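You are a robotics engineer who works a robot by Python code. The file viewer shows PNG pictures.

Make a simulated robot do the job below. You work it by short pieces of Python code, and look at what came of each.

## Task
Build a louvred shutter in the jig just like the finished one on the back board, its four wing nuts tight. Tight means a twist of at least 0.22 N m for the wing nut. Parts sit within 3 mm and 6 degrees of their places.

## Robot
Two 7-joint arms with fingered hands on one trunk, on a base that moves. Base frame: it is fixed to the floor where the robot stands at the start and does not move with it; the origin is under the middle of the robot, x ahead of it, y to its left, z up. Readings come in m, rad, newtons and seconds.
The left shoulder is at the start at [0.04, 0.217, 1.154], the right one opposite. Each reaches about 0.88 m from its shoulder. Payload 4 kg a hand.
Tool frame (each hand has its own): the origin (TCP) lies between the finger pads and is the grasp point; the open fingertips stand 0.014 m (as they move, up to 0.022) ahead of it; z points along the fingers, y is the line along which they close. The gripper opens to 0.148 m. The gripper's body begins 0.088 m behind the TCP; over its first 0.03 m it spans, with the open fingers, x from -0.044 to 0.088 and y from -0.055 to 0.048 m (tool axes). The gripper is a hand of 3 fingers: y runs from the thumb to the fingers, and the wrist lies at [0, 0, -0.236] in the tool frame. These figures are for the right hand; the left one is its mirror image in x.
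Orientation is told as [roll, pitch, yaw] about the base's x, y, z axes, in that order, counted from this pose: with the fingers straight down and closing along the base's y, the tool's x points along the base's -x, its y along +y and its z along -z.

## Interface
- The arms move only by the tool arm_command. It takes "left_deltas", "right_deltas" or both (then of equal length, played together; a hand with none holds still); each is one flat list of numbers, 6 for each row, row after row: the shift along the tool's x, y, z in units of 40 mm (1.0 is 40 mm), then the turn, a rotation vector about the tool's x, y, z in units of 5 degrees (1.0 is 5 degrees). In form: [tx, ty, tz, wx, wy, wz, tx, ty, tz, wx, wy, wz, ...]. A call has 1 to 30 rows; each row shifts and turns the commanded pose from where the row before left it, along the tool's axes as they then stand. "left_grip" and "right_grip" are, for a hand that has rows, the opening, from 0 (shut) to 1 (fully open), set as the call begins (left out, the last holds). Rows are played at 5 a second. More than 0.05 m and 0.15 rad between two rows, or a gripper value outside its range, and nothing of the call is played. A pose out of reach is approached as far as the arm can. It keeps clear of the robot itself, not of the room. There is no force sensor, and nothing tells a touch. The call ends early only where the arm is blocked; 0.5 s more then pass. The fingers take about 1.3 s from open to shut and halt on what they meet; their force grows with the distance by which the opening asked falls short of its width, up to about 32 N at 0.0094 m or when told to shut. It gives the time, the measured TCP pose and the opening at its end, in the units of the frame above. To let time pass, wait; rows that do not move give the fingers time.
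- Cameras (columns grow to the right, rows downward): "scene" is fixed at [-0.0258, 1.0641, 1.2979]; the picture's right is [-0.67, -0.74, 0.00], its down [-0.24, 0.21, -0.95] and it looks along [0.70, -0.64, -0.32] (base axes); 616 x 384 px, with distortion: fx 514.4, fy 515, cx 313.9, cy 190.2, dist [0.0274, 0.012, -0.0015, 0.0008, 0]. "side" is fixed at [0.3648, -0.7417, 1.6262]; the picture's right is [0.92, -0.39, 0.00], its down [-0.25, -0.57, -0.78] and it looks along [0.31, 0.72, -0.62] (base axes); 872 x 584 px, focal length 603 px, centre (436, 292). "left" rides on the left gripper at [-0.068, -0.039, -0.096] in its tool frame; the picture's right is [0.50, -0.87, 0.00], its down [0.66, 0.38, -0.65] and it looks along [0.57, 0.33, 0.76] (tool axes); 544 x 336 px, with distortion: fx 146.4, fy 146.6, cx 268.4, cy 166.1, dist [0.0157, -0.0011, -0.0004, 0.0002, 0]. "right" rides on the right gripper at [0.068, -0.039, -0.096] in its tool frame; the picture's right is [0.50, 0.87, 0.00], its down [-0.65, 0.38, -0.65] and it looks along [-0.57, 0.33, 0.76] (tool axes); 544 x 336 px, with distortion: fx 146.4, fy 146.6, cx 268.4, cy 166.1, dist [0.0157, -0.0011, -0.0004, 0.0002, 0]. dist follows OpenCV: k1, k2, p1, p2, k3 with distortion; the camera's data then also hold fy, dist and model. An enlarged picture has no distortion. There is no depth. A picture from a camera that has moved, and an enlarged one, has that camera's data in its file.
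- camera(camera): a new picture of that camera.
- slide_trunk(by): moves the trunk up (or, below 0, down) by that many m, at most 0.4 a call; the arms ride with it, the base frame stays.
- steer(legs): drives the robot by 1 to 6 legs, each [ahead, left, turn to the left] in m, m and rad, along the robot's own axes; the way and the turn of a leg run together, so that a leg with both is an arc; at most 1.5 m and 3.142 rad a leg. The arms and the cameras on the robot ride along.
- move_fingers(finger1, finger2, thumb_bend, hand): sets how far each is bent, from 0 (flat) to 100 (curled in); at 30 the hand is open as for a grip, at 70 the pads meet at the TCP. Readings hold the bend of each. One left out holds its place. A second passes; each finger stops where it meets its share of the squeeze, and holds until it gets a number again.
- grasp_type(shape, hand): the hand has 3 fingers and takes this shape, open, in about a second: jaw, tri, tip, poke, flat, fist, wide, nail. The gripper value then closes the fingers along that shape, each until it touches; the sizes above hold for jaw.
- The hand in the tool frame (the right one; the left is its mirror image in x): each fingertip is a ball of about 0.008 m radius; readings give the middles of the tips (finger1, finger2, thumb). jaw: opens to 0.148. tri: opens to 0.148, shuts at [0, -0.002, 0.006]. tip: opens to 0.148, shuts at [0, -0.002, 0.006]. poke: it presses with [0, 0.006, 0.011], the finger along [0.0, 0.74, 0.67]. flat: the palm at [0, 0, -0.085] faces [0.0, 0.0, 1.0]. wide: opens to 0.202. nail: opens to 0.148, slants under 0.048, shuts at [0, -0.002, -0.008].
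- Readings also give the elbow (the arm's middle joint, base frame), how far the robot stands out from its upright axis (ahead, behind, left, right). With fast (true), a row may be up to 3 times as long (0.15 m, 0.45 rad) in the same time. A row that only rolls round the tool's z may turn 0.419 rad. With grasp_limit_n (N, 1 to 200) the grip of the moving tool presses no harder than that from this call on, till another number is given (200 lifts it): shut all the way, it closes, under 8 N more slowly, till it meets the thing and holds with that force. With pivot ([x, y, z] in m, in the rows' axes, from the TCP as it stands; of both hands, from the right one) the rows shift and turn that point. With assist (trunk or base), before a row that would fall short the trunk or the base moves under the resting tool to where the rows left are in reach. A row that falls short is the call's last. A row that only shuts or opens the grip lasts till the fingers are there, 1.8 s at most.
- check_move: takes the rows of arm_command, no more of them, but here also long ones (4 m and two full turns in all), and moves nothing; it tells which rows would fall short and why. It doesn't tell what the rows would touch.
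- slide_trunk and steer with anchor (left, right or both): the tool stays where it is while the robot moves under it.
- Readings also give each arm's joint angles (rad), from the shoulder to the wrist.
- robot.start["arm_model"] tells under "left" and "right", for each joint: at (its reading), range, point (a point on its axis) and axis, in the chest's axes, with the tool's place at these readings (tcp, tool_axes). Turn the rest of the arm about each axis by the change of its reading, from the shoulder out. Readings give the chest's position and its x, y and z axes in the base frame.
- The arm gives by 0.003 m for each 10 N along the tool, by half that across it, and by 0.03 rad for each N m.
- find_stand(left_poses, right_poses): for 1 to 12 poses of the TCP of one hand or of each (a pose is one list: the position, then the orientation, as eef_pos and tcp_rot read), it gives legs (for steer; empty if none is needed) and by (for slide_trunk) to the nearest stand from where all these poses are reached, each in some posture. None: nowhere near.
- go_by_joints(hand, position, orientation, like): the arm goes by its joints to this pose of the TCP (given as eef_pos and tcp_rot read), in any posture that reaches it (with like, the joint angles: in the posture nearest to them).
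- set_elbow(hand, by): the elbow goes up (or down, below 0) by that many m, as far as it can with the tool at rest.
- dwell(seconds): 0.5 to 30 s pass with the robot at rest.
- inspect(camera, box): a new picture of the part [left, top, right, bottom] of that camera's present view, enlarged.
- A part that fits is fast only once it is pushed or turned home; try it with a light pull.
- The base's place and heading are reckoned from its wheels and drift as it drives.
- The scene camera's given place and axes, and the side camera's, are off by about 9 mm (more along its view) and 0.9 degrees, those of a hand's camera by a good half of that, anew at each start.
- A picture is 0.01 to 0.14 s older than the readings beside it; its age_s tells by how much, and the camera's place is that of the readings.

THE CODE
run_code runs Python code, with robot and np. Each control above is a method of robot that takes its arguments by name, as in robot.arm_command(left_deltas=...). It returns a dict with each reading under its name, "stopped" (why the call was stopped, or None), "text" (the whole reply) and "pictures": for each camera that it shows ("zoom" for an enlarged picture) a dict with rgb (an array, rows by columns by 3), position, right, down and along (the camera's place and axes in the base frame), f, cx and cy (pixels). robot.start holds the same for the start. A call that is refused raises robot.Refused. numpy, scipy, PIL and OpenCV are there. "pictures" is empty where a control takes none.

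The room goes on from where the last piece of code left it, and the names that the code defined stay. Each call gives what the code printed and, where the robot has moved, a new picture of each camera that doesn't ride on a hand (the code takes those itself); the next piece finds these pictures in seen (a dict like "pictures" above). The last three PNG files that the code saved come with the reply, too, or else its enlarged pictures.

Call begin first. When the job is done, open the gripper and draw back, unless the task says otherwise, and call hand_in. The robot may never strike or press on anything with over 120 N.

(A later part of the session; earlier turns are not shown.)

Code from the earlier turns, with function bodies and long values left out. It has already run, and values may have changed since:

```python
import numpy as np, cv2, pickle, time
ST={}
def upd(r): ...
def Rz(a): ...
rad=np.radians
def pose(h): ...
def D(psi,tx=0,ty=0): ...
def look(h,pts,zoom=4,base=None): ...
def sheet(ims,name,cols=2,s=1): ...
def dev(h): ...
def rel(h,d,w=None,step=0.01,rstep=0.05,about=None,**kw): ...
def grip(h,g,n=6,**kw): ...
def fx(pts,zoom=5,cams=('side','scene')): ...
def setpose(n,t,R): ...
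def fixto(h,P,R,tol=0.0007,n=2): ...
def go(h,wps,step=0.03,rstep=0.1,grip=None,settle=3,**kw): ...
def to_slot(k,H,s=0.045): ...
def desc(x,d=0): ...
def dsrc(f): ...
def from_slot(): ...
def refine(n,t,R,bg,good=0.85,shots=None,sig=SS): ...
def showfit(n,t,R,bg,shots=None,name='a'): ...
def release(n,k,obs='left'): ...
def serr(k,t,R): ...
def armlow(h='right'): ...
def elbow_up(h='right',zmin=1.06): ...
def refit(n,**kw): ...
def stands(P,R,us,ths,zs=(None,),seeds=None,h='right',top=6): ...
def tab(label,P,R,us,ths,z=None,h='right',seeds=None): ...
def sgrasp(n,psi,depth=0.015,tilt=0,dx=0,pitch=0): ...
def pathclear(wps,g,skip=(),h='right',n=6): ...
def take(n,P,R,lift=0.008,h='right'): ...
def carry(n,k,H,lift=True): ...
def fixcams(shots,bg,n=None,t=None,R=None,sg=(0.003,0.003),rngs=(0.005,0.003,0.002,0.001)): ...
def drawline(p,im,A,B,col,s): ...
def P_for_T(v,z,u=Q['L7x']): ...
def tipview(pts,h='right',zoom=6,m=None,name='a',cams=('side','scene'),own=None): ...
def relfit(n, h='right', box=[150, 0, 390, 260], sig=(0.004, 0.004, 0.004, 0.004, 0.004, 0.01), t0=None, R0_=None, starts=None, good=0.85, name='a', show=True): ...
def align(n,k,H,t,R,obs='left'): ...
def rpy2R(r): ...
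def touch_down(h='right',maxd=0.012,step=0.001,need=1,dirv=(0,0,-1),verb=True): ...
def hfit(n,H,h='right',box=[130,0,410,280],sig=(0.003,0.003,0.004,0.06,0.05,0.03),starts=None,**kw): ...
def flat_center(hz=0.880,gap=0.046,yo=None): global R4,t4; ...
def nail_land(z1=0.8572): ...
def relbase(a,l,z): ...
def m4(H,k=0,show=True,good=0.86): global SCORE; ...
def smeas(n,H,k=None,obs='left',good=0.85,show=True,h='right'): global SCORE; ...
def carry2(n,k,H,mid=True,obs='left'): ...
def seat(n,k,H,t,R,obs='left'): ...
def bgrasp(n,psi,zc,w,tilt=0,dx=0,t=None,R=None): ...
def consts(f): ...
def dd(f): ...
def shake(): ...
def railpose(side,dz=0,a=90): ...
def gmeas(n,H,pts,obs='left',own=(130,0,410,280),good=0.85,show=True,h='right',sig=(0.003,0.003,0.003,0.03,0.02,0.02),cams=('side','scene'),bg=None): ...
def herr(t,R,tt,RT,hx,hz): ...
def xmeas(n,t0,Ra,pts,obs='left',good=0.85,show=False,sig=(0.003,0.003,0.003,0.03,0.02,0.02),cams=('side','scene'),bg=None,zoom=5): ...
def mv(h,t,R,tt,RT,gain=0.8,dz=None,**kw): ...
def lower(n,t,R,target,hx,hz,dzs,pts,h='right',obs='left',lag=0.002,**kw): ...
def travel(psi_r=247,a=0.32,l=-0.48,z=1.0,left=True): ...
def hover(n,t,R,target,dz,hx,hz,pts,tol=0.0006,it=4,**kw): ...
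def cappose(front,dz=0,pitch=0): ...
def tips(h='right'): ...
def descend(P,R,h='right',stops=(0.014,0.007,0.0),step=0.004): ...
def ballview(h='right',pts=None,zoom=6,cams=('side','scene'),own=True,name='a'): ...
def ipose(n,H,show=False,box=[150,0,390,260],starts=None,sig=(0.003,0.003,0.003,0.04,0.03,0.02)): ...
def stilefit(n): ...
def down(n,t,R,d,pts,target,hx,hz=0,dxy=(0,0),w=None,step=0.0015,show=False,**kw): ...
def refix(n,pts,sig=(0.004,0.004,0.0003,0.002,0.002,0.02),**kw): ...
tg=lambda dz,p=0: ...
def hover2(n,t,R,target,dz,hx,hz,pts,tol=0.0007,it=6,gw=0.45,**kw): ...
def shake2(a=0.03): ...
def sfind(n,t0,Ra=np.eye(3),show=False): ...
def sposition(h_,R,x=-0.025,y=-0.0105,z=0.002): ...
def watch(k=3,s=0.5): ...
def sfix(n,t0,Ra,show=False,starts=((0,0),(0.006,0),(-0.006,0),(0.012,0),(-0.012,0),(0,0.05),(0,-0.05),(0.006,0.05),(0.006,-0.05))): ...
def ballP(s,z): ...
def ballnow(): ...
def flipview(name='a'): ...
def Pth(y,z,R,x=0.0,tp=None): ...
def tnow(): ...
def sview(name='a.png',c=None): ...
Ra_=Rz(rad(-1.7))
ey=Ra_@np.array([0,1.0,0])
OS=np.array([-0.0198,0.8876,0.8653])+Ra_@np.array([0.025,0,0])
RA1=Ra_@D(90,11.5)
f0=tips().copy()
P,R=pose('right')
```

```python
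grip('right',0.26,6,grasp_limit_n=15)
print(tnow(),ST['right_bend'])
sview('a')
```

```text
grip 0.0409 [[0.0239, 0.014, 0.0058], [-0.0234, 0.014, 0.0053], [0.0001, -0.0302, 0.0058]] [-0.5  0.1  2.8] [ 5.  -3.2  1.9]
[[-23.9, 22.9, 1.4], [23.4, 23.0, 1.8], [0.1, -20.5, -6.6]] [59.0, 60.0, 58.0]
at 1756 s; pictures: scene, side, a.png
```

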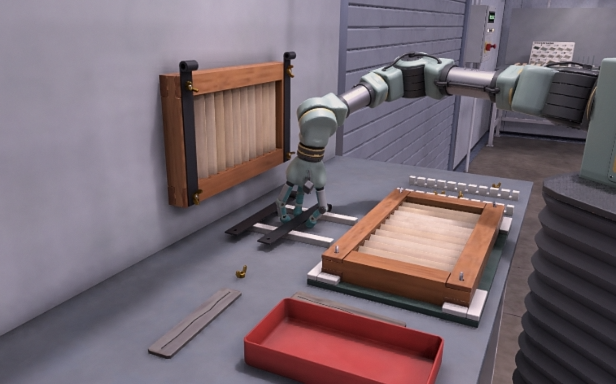

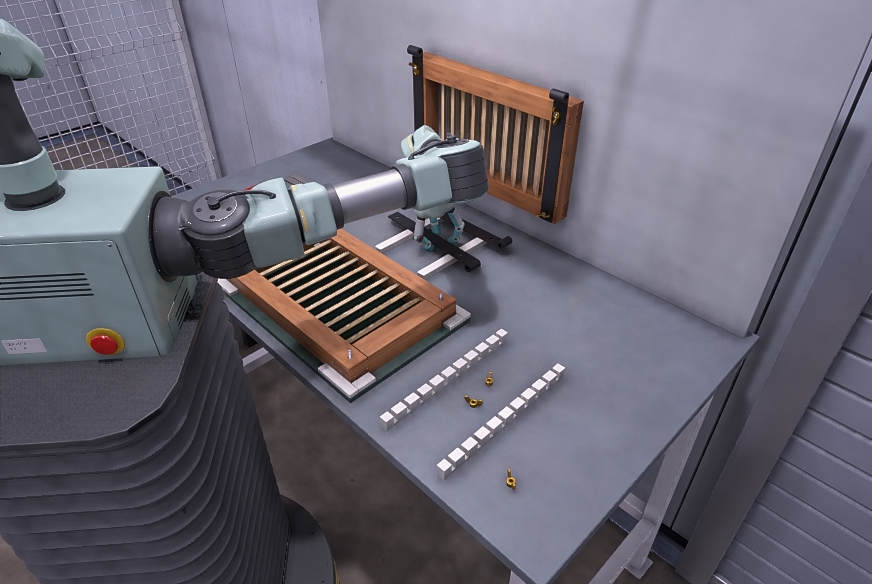

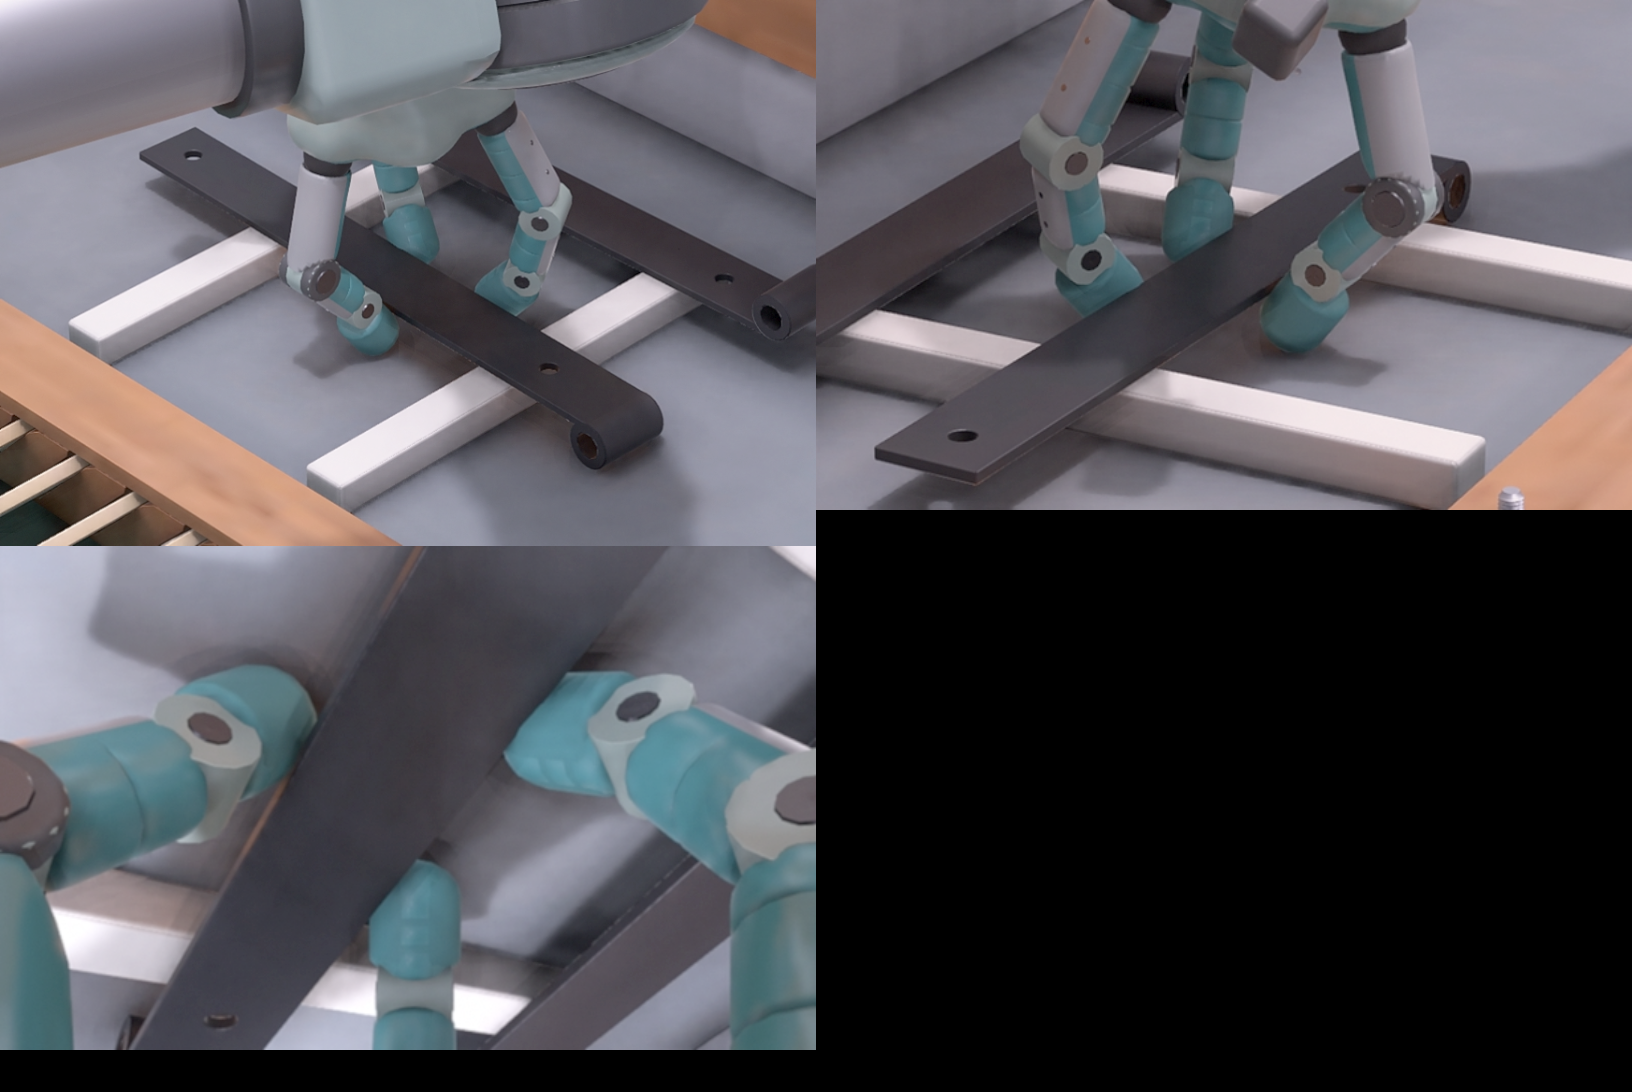

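```python
rel('right',[0,0,0.002],step=0.001,settle=5,grip=0.17,grasp_limit_n=10)
print(tnow(),ST['right_bend'],ST['right_opening'],dev('right'))
sview('a')
```

```text
[[-24.2, 22.5, 1.6], [22.8, 22.6, 2.5], [0.1, -19.0, -6.3]] [60.0, 60.0, 59.0] 0.0407 (array([-0.7, -0.1,  0.9]), array([ 5. , -3.2,  1.9]))
at 1758 s; pictures: scene, side, a.png
```

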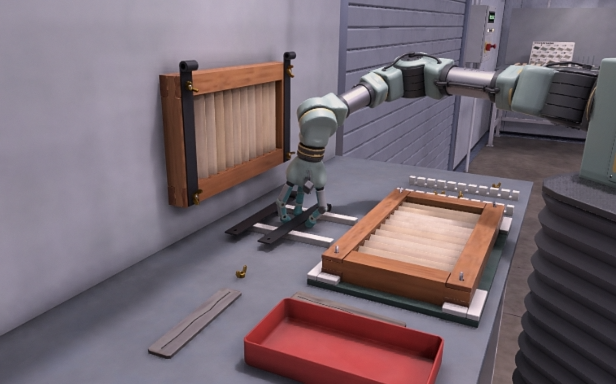

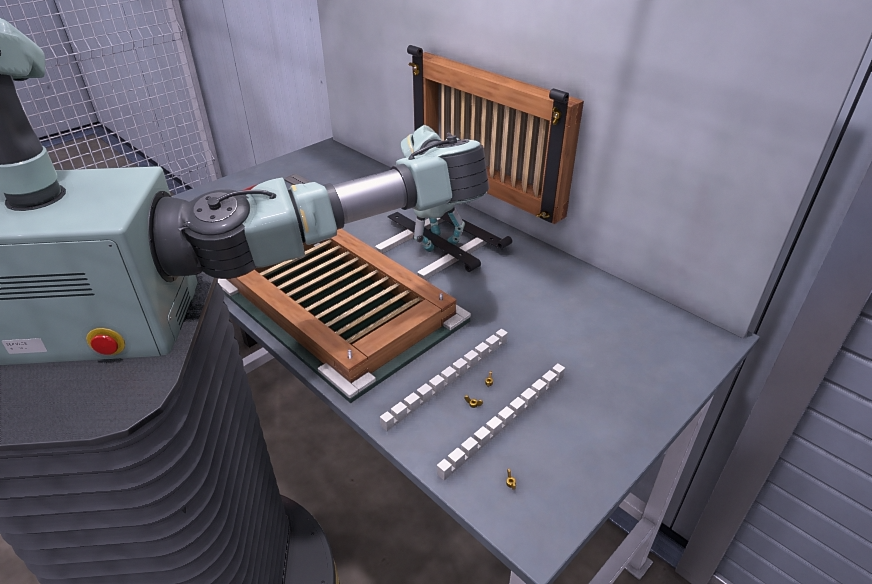

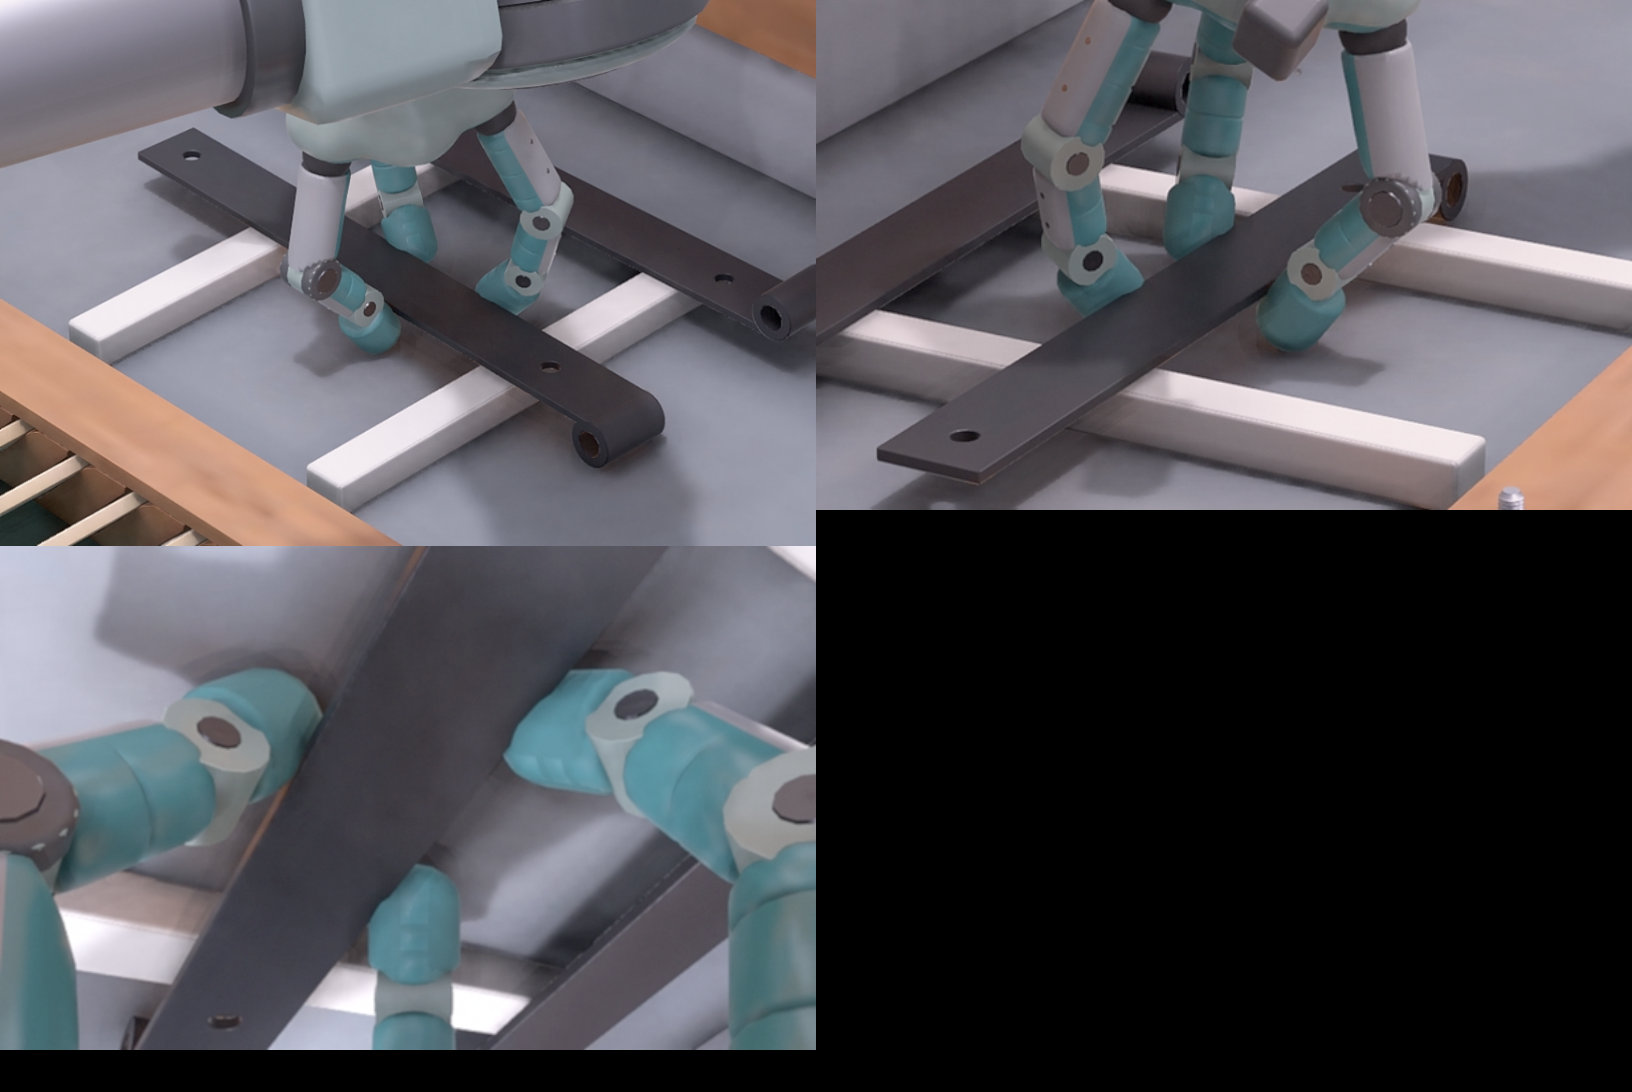

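```python
def zview(c,zoom=14,name='a'):
    ims=[]
    for s in fx(pts=[c],zoom=zoom,cams=('side','scene')):
        p=s[0]; ims.append(cv2.resize(p['rgb'],(816,int(816*p['rgb'].shape[0]/p['rgb'].shape[1]))))
    P,R=pose('right')
    for q in (tips()[2],tips()[0]):
        p=look('right',P+R@q,zoom=6)[0]; ims.append(cv2.resize(p['rgb'],(816,504)))
    ims=[np.clip(255*(im/255.)**0.6,0,255).astype(np.uint8) for im in ims]
    sheet(ims,name,cols=2)
watch(2,0.5)
zview(OS+ey*-0.005)
```

```text
[59.0, 59.0, 60.0] [[24.0, 13.9, 5.7], [-23.0, 13.9, 4.7], [-0.1, -28.5, 5.9]]
    [59.0, 60.0, 59.0] [[24.0, 13.9, 5.7], [-23.4, 13.9, 6.0], [-0.1, -28.5, 5.9]]
at 1759 s; pictures: scene, side, a.png
```

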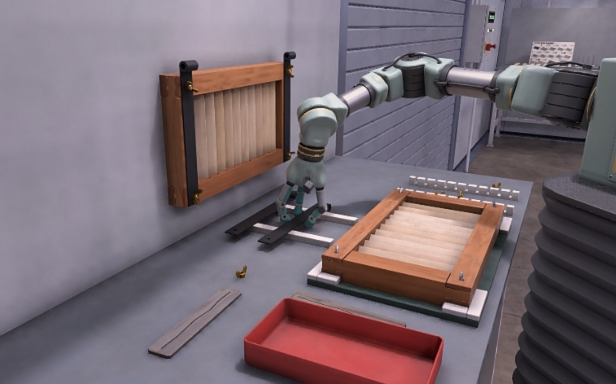

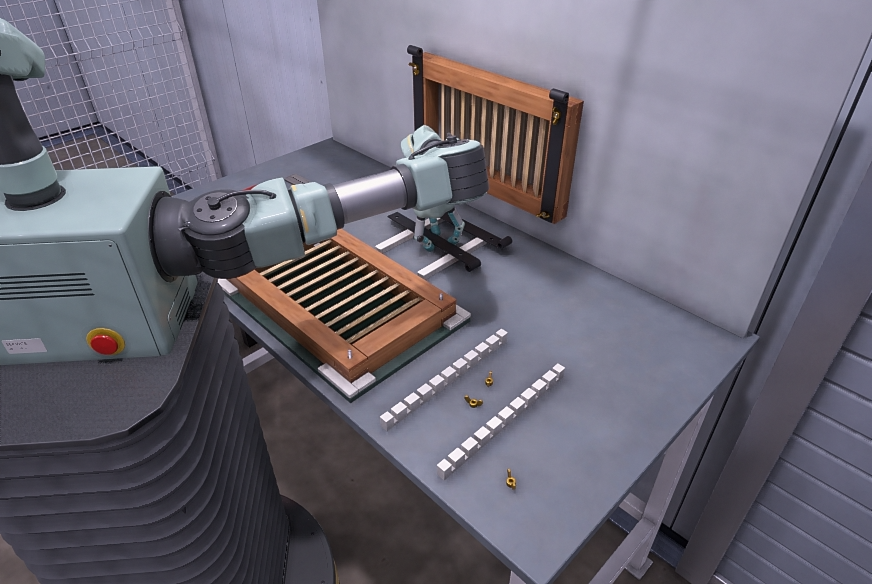

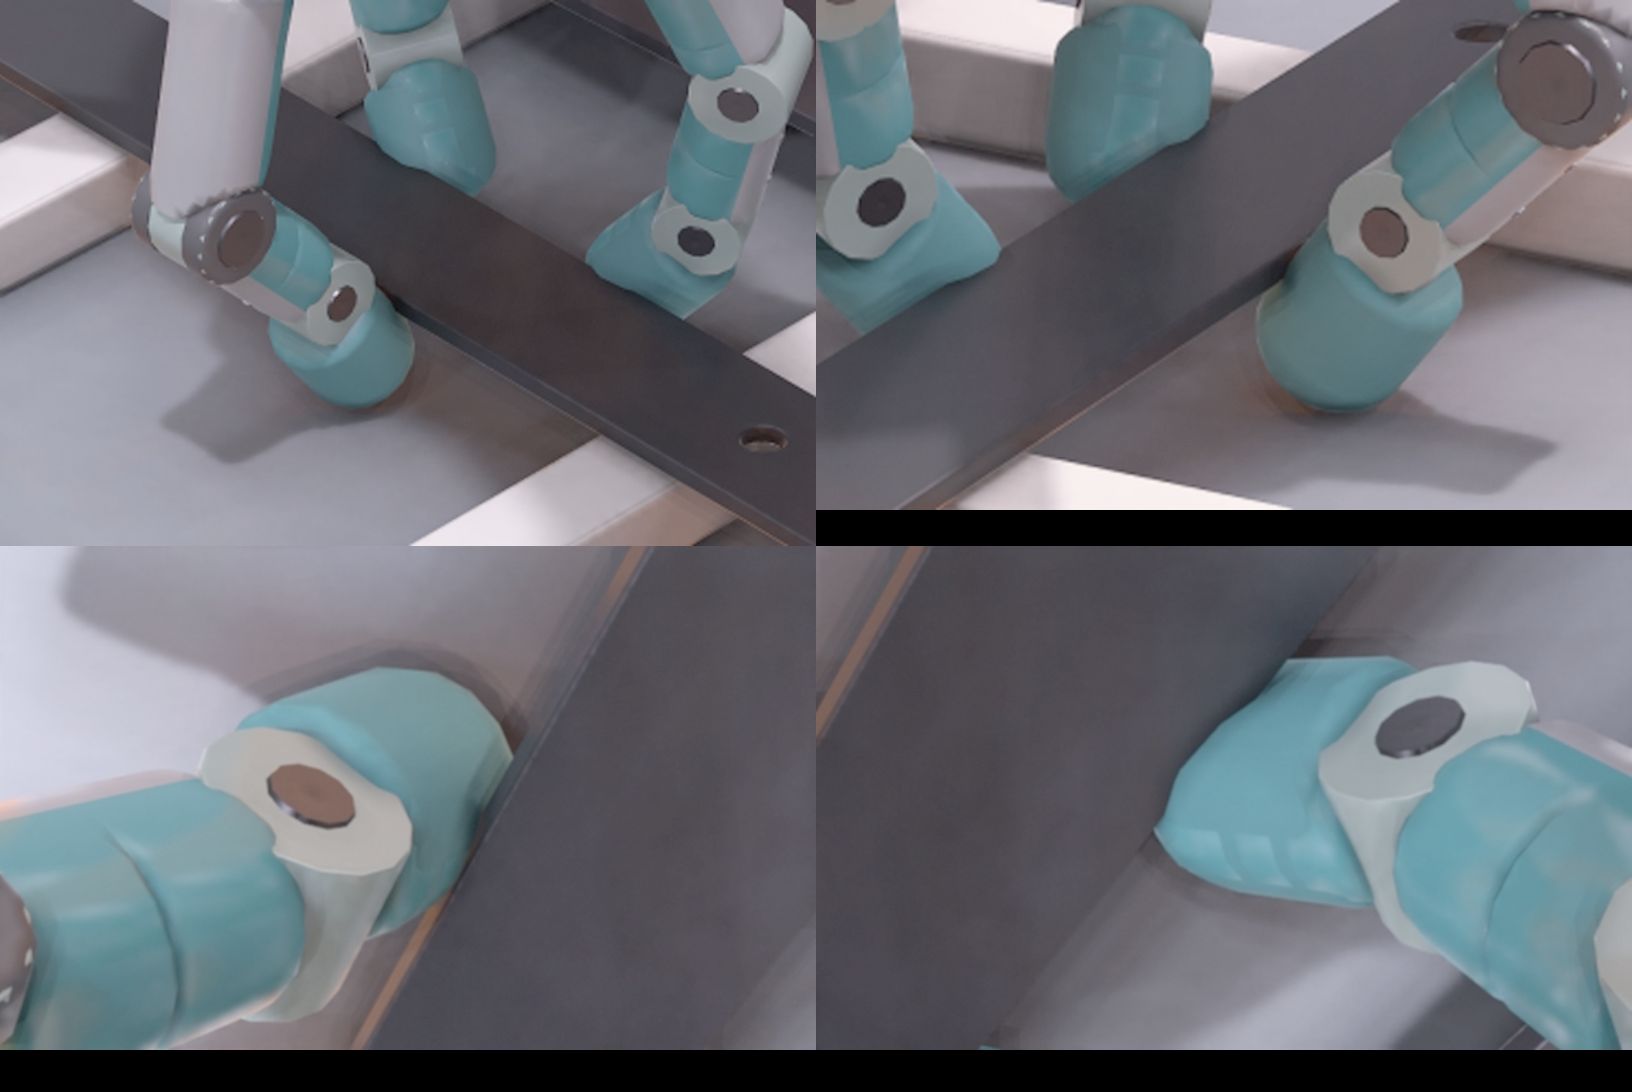

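```python
grip('right',0.42,5)
rel('right',[0,0,0.04],step=0.008)
r=upd(robot.grasp_type(shape='nail',hand='right'))
grip('right',0.055/0.148,5,grasp_limit_n=5)
tS,RS=sfix('P1',np.array([-0.0198,0.8876,0.8653]),Ra_,show=False)
print(tnow())
sview('a',c=OS+[0,0,0.03])
```

```text
grip 0.0625 [[0.0358, 0.0194, 0.0059], [-0.0334, 0.021, 0.0059], [0.0001, -0.0383, 0.0057]] [ 0.6 -0.6  3.1] [ 4.  -3.2  1.9]
grip 0.0544 [[0.0308, 0.0184, -0.0038], [-0.0299, 0.0187, -0.0041], [-0.0004, -0.036, -0.0027]] [0.3 0.8 2.2] [ 5.  -3.2  1.9]
  refined 0.861
P1 [-0.0252  0.8883  0.8654] [-0.07  0.09 -1.5 ] 0.86
[[-30.0, 26.1, 53.0], [30.7, 26.7, 53.3], [1.4, -27.0, 42.1]]
at 1766 s; pictures: scene, side, a.png
```

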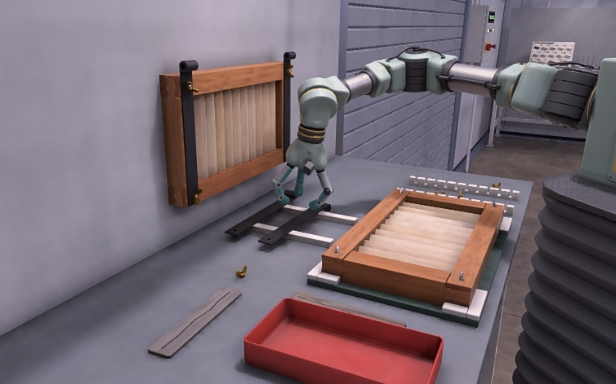

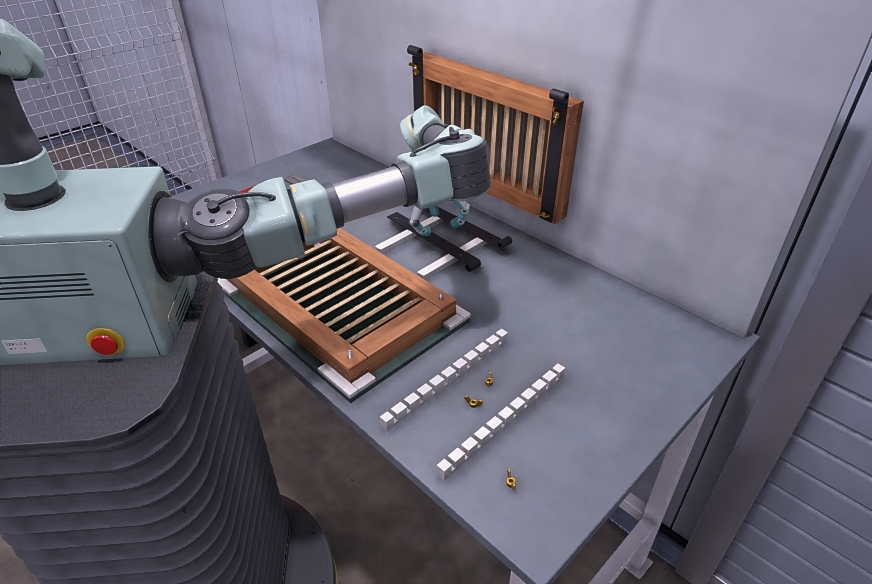

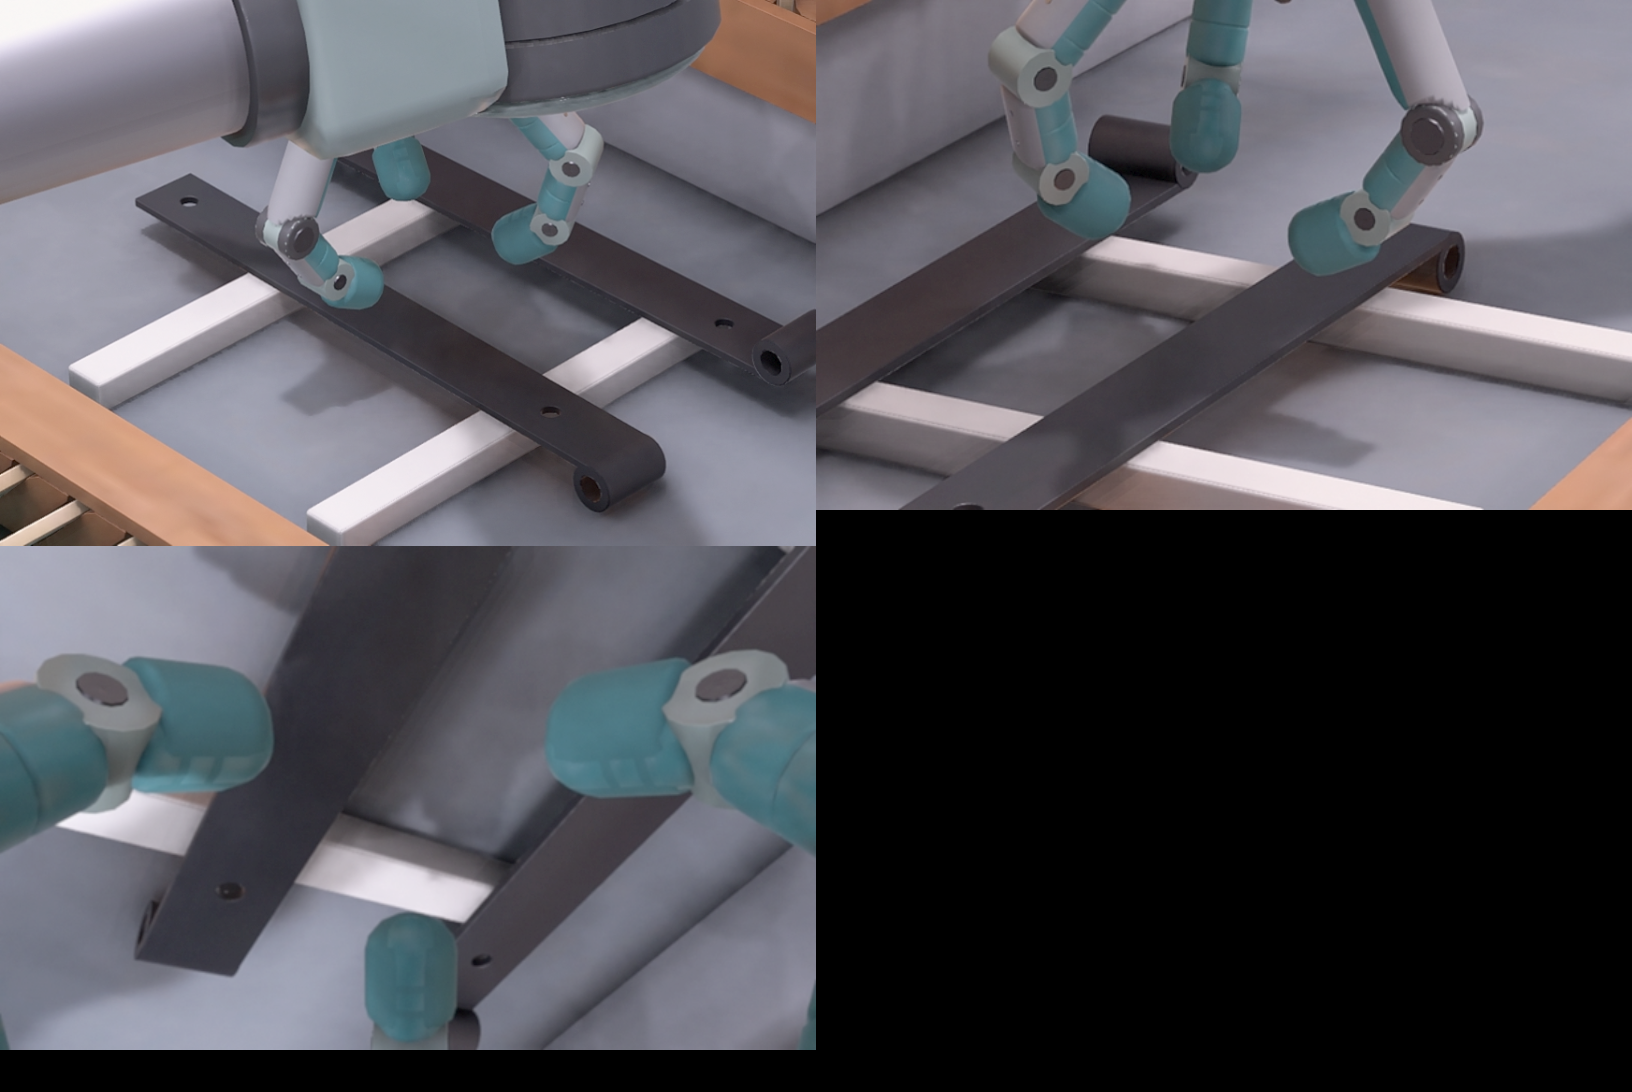

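```python
Ra_=Rz(rad(-1.5)); ey=Ra_@np.array([0,1.0,0])
OS=np.array([-0.0252,0.8883,0.8653])+Ra_@np.array([0.025,0,0])
setpose('P1',np.array([-0.0252,0.8883,0.8653]),Ra_)
RA1=Ra_@D(90,10.5)
f0=tips().copy()
fixto('right',Pth(-0.0268,0.015,RA1),RA1); print(tnow(),np.abs(tips()-f0).max(1))
rel('right',[0,0,-0.012],step=0.003,settle=2); print(tnow(),np.abs(tips()-f0).max(1),dev('right')[0])
for i in range(8):
    if np.abs(tips()-f0).max()>1e-6: break
    t_=np.array(tnow()); dy=-(t_[2,1]+0.5*(t_[0,1]+t_[1,1]))/2/1000
    rel('right',np.array([0,0,-0.002 if i<3 else -0.0012])+ey*dy*0.5,step=0.002,settle=2)
    print(tnow(),np.abs(tips()-f0).max(1),dev('right')[0])
sview('a')
```

```text
fixto [-0.1  1.8 -0. ] [ 2.2 -2.1 -1.5]
[[-31.1, 24.7, 26.0], [29.6, 25.0, 26.3], [0.2, -28.6, 15.1]] [0. 0. 0.]
[[-31.0, 27.1, 14.2], [29.7, 27.4, 14.5], [0.3, -26.2, 3.3]] [0. 0. 0.] [ 1.  -0.1  1. ]
[[-31.1, 27.2, 12.4], [29.6, 27.6, 12.7], [0.1, -26.0, 1.5]] [0. 0. 0.] [0.8 0.3 1.2]
[[-32.1, 27.6, 11.3], [28.6, 27.9, 11.6], [-0.8, -25.7, 0.4]] [0. 0. 0.] [-0.1  1.1  2.1]
[[-31.9, 26.2, 8.9], [28.8, 26.5, 9.2], [-0.7, -27.1, -2.0]] [0. 0. 0.] [0.  0.1 1.7]
[[-33.7, 25.5, 7.6], [27.0, 25.8, 7.9], [-2.4, -27.8, -3.3]] [0. 0. 0.] [-1.7 -0.6  1.6]
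[[-31.5, 26.6, 5.4], [29.2, 26.9, 5.7], [-0.2, -26.7, -5.5]] [0. 0. 0.] [ 0.5 -0.1  0.6]
[[-31.6, 27.3, 4.7], [29.1, 27.6, 5.0], [-0.4, -26.0, -6.2]] [0. 0. 0.] [0.3 0.6 1.1]
[[-31.9, 27.2, 4.2], [28.8, 27.5, 4.5], [-0.6, -26.1, -6.7]] [0. 0. 0.] [0.1 0.8 1.8]
[[-31.6, 24.8, 3.3], [29.1, 25.2, 3.6], [-0.3, -28.4, -7.6]] [0. 0. 0.] [ 0.4 -1.2  2.1]
at 1776 s; pictures: scene, side, a.png
```

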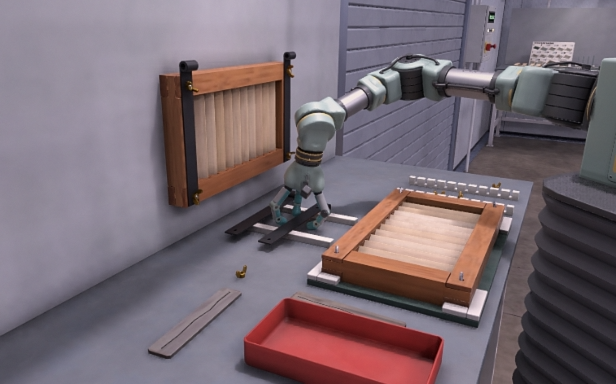

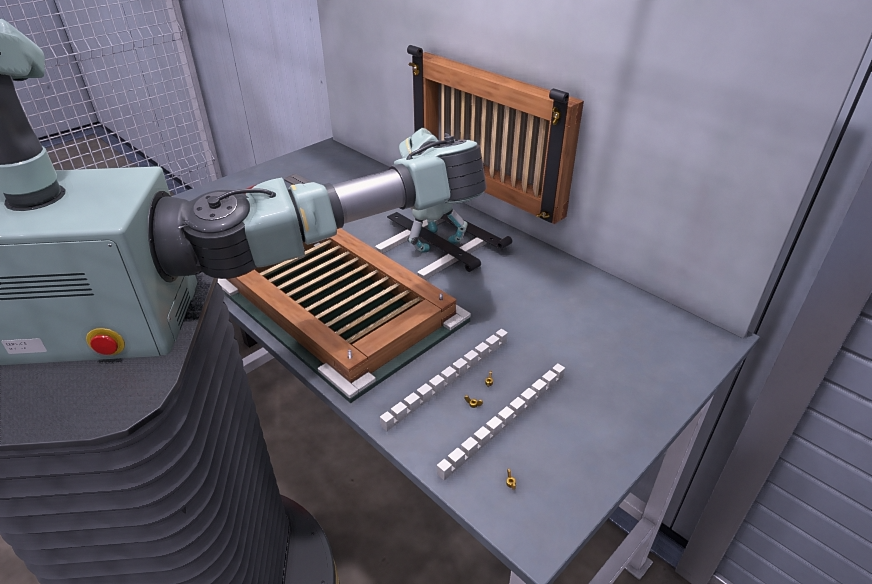

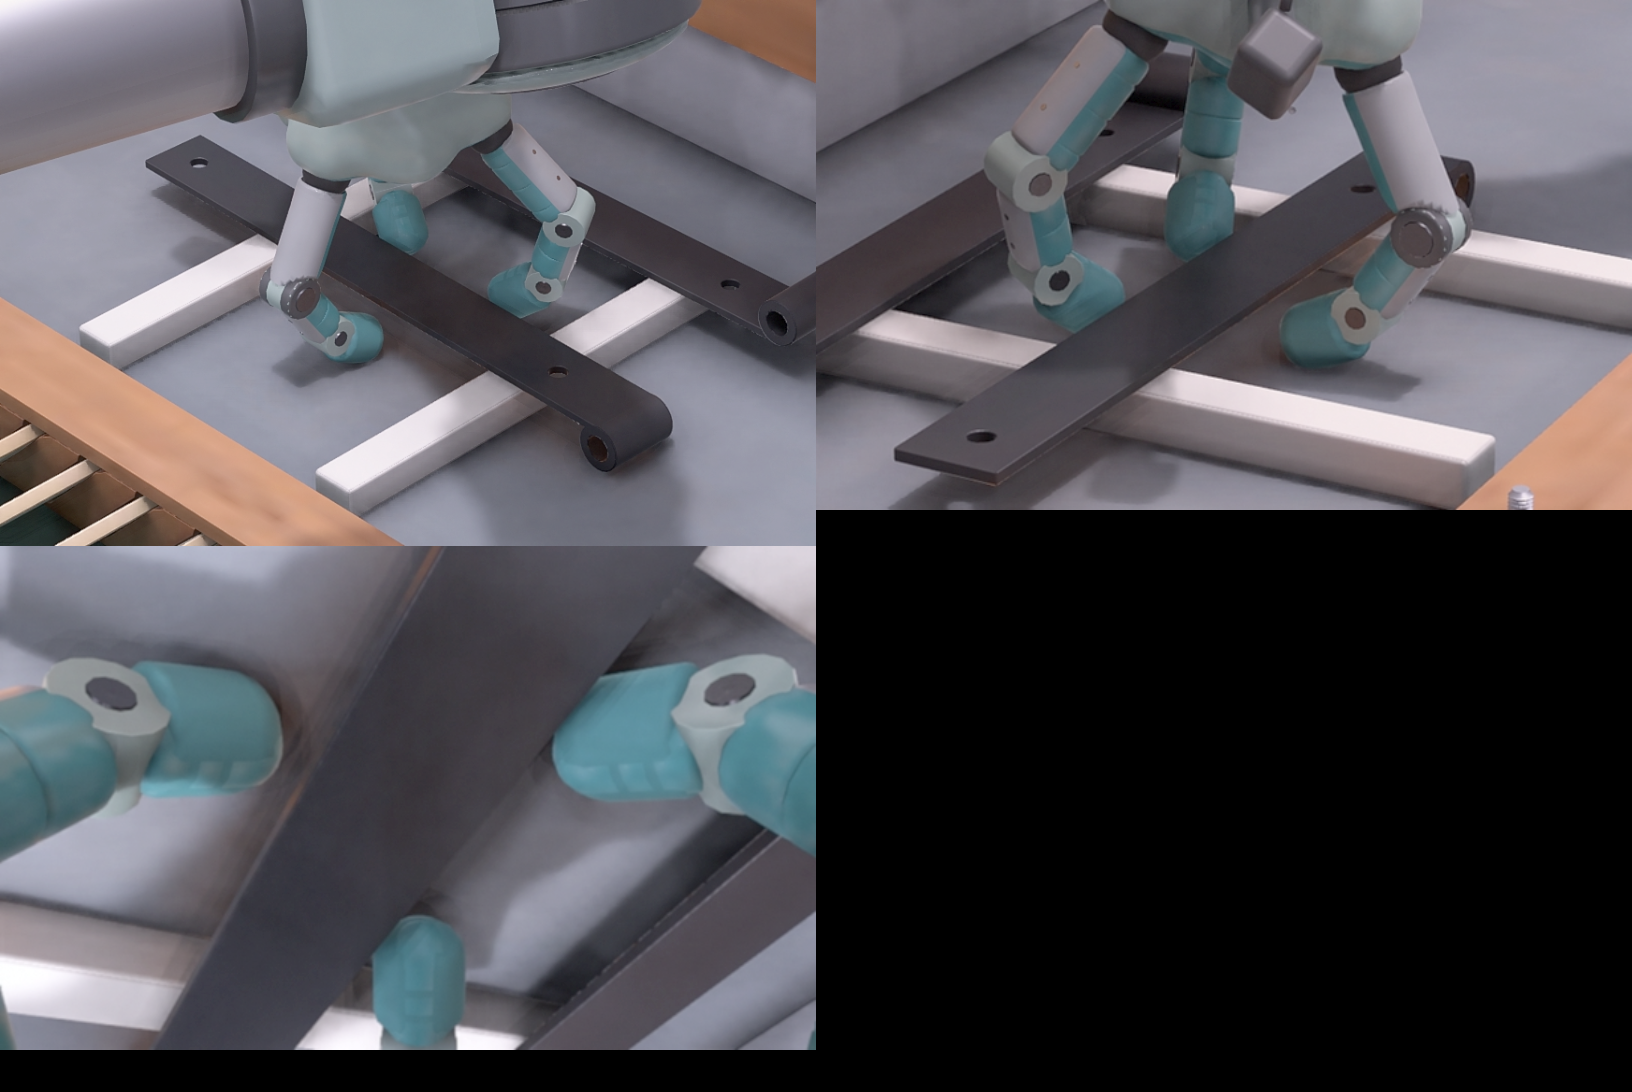

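```python
rel('right',np.array([0,0,-0.002])+ey*0.002,step=0.002,settle=0)
rel('right',np.array([0,0,-0.003]),step=0.002,settle=3,grip=0.047/0.148)
print(tnow(),tips(),dev('right')[0])
sview('a')
```

```text
[[-29.0, 22.8, 1.9], [25.7, 24.7, 1.2], [-2.1, -23.5, -6.6]] [[ 0.0274  0.0146 -0.0087]
 [-0.0273  0.0162 -0.0079]
 [ 0.0006 -0.0326 -0.0087]] [-0.5 -0.5  1.5]
at 1778 s; pictures: scene, side, a.png
```

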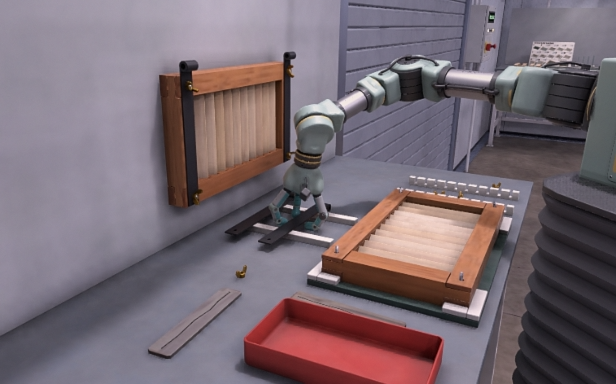

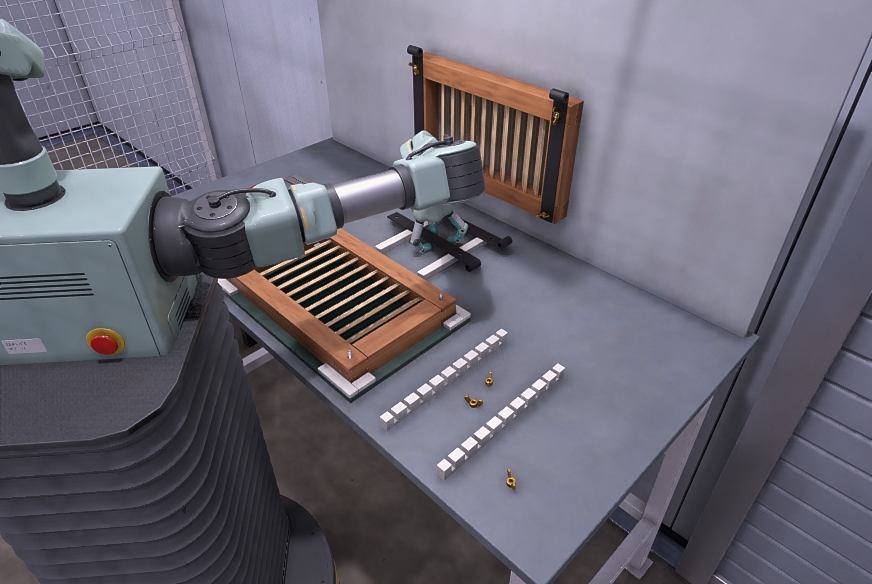

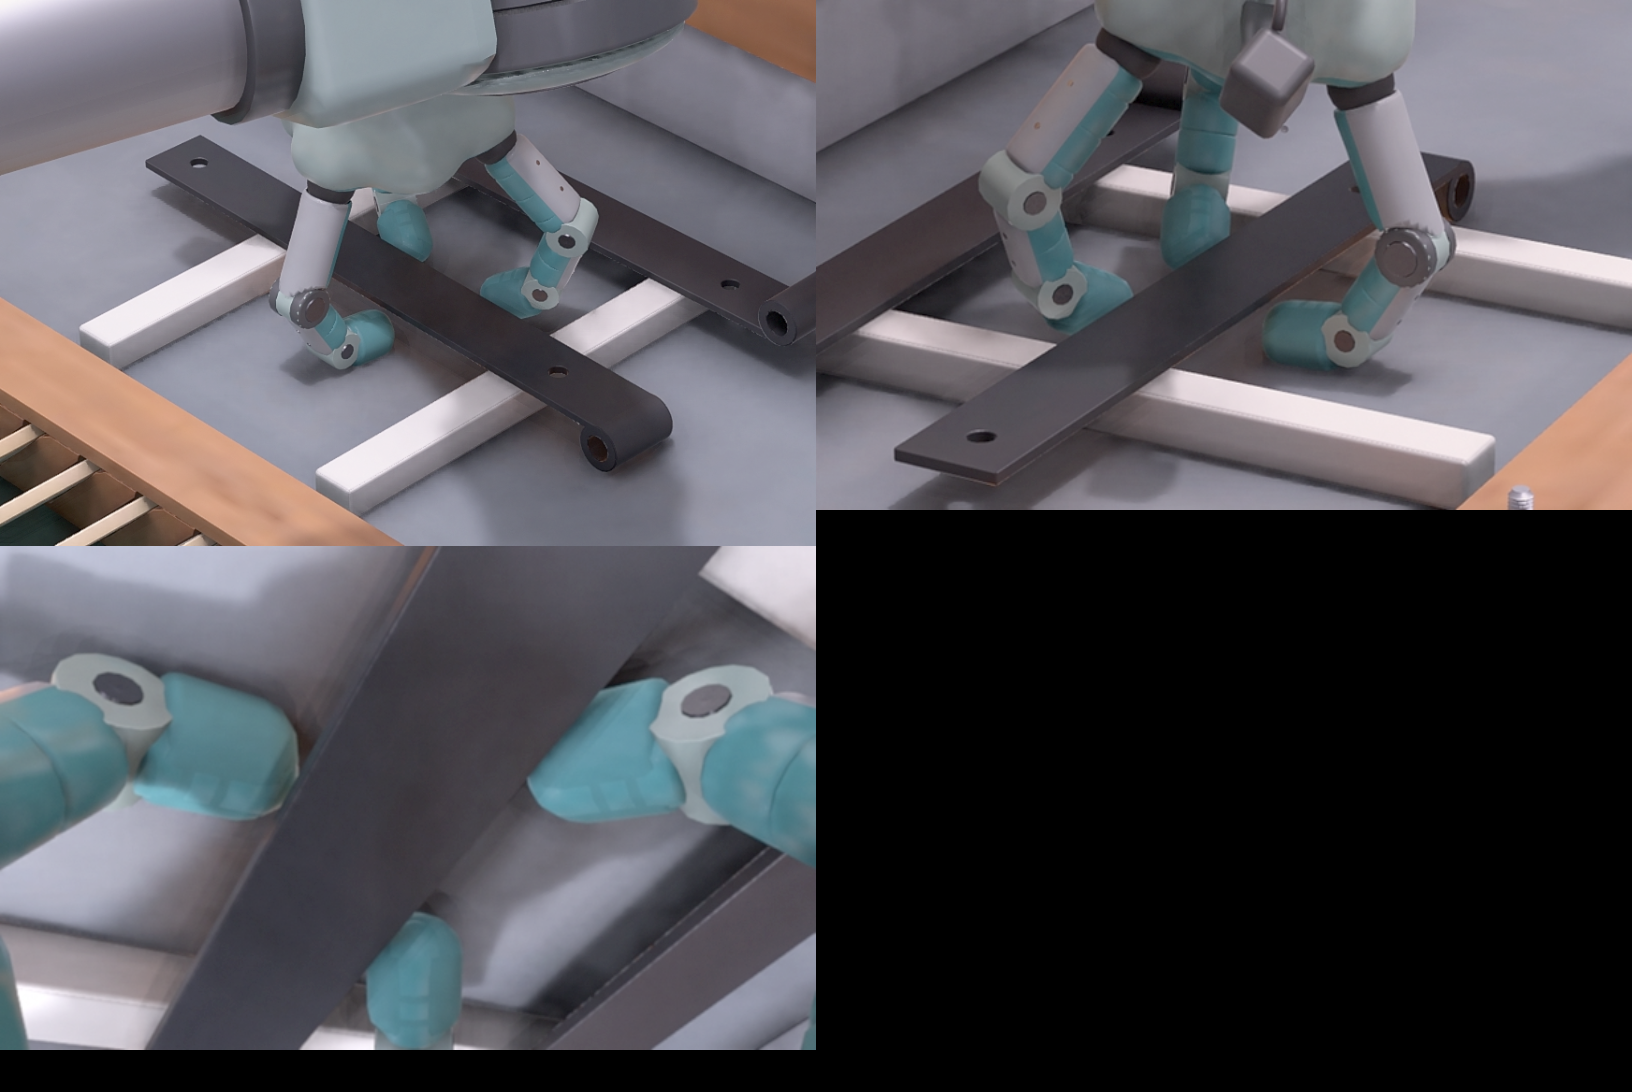

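```python
rel('right',np.array([0,0,-0.001]),step=0.002,settle=6,grip=0.031/0.148,grasp_limit_n=10)
print(tnow(),tips(),dev('right')[0],ST['right_opening'])
sview('a')
```

```text
[[-19.6, 20.3, -1.4], [18.5, 20.8, -2.1], [-1.1, -13.3, -8.9]] [[ 0.0188  0.0109 -0.0086]
 [-0.0193  0.0111 -0.0079]
 [ 0.0004 -0.0236 -0.0073]] [0.4 0.5 0. ] 0.0273
at 1780 s; pictures: scene, side, a.png
```

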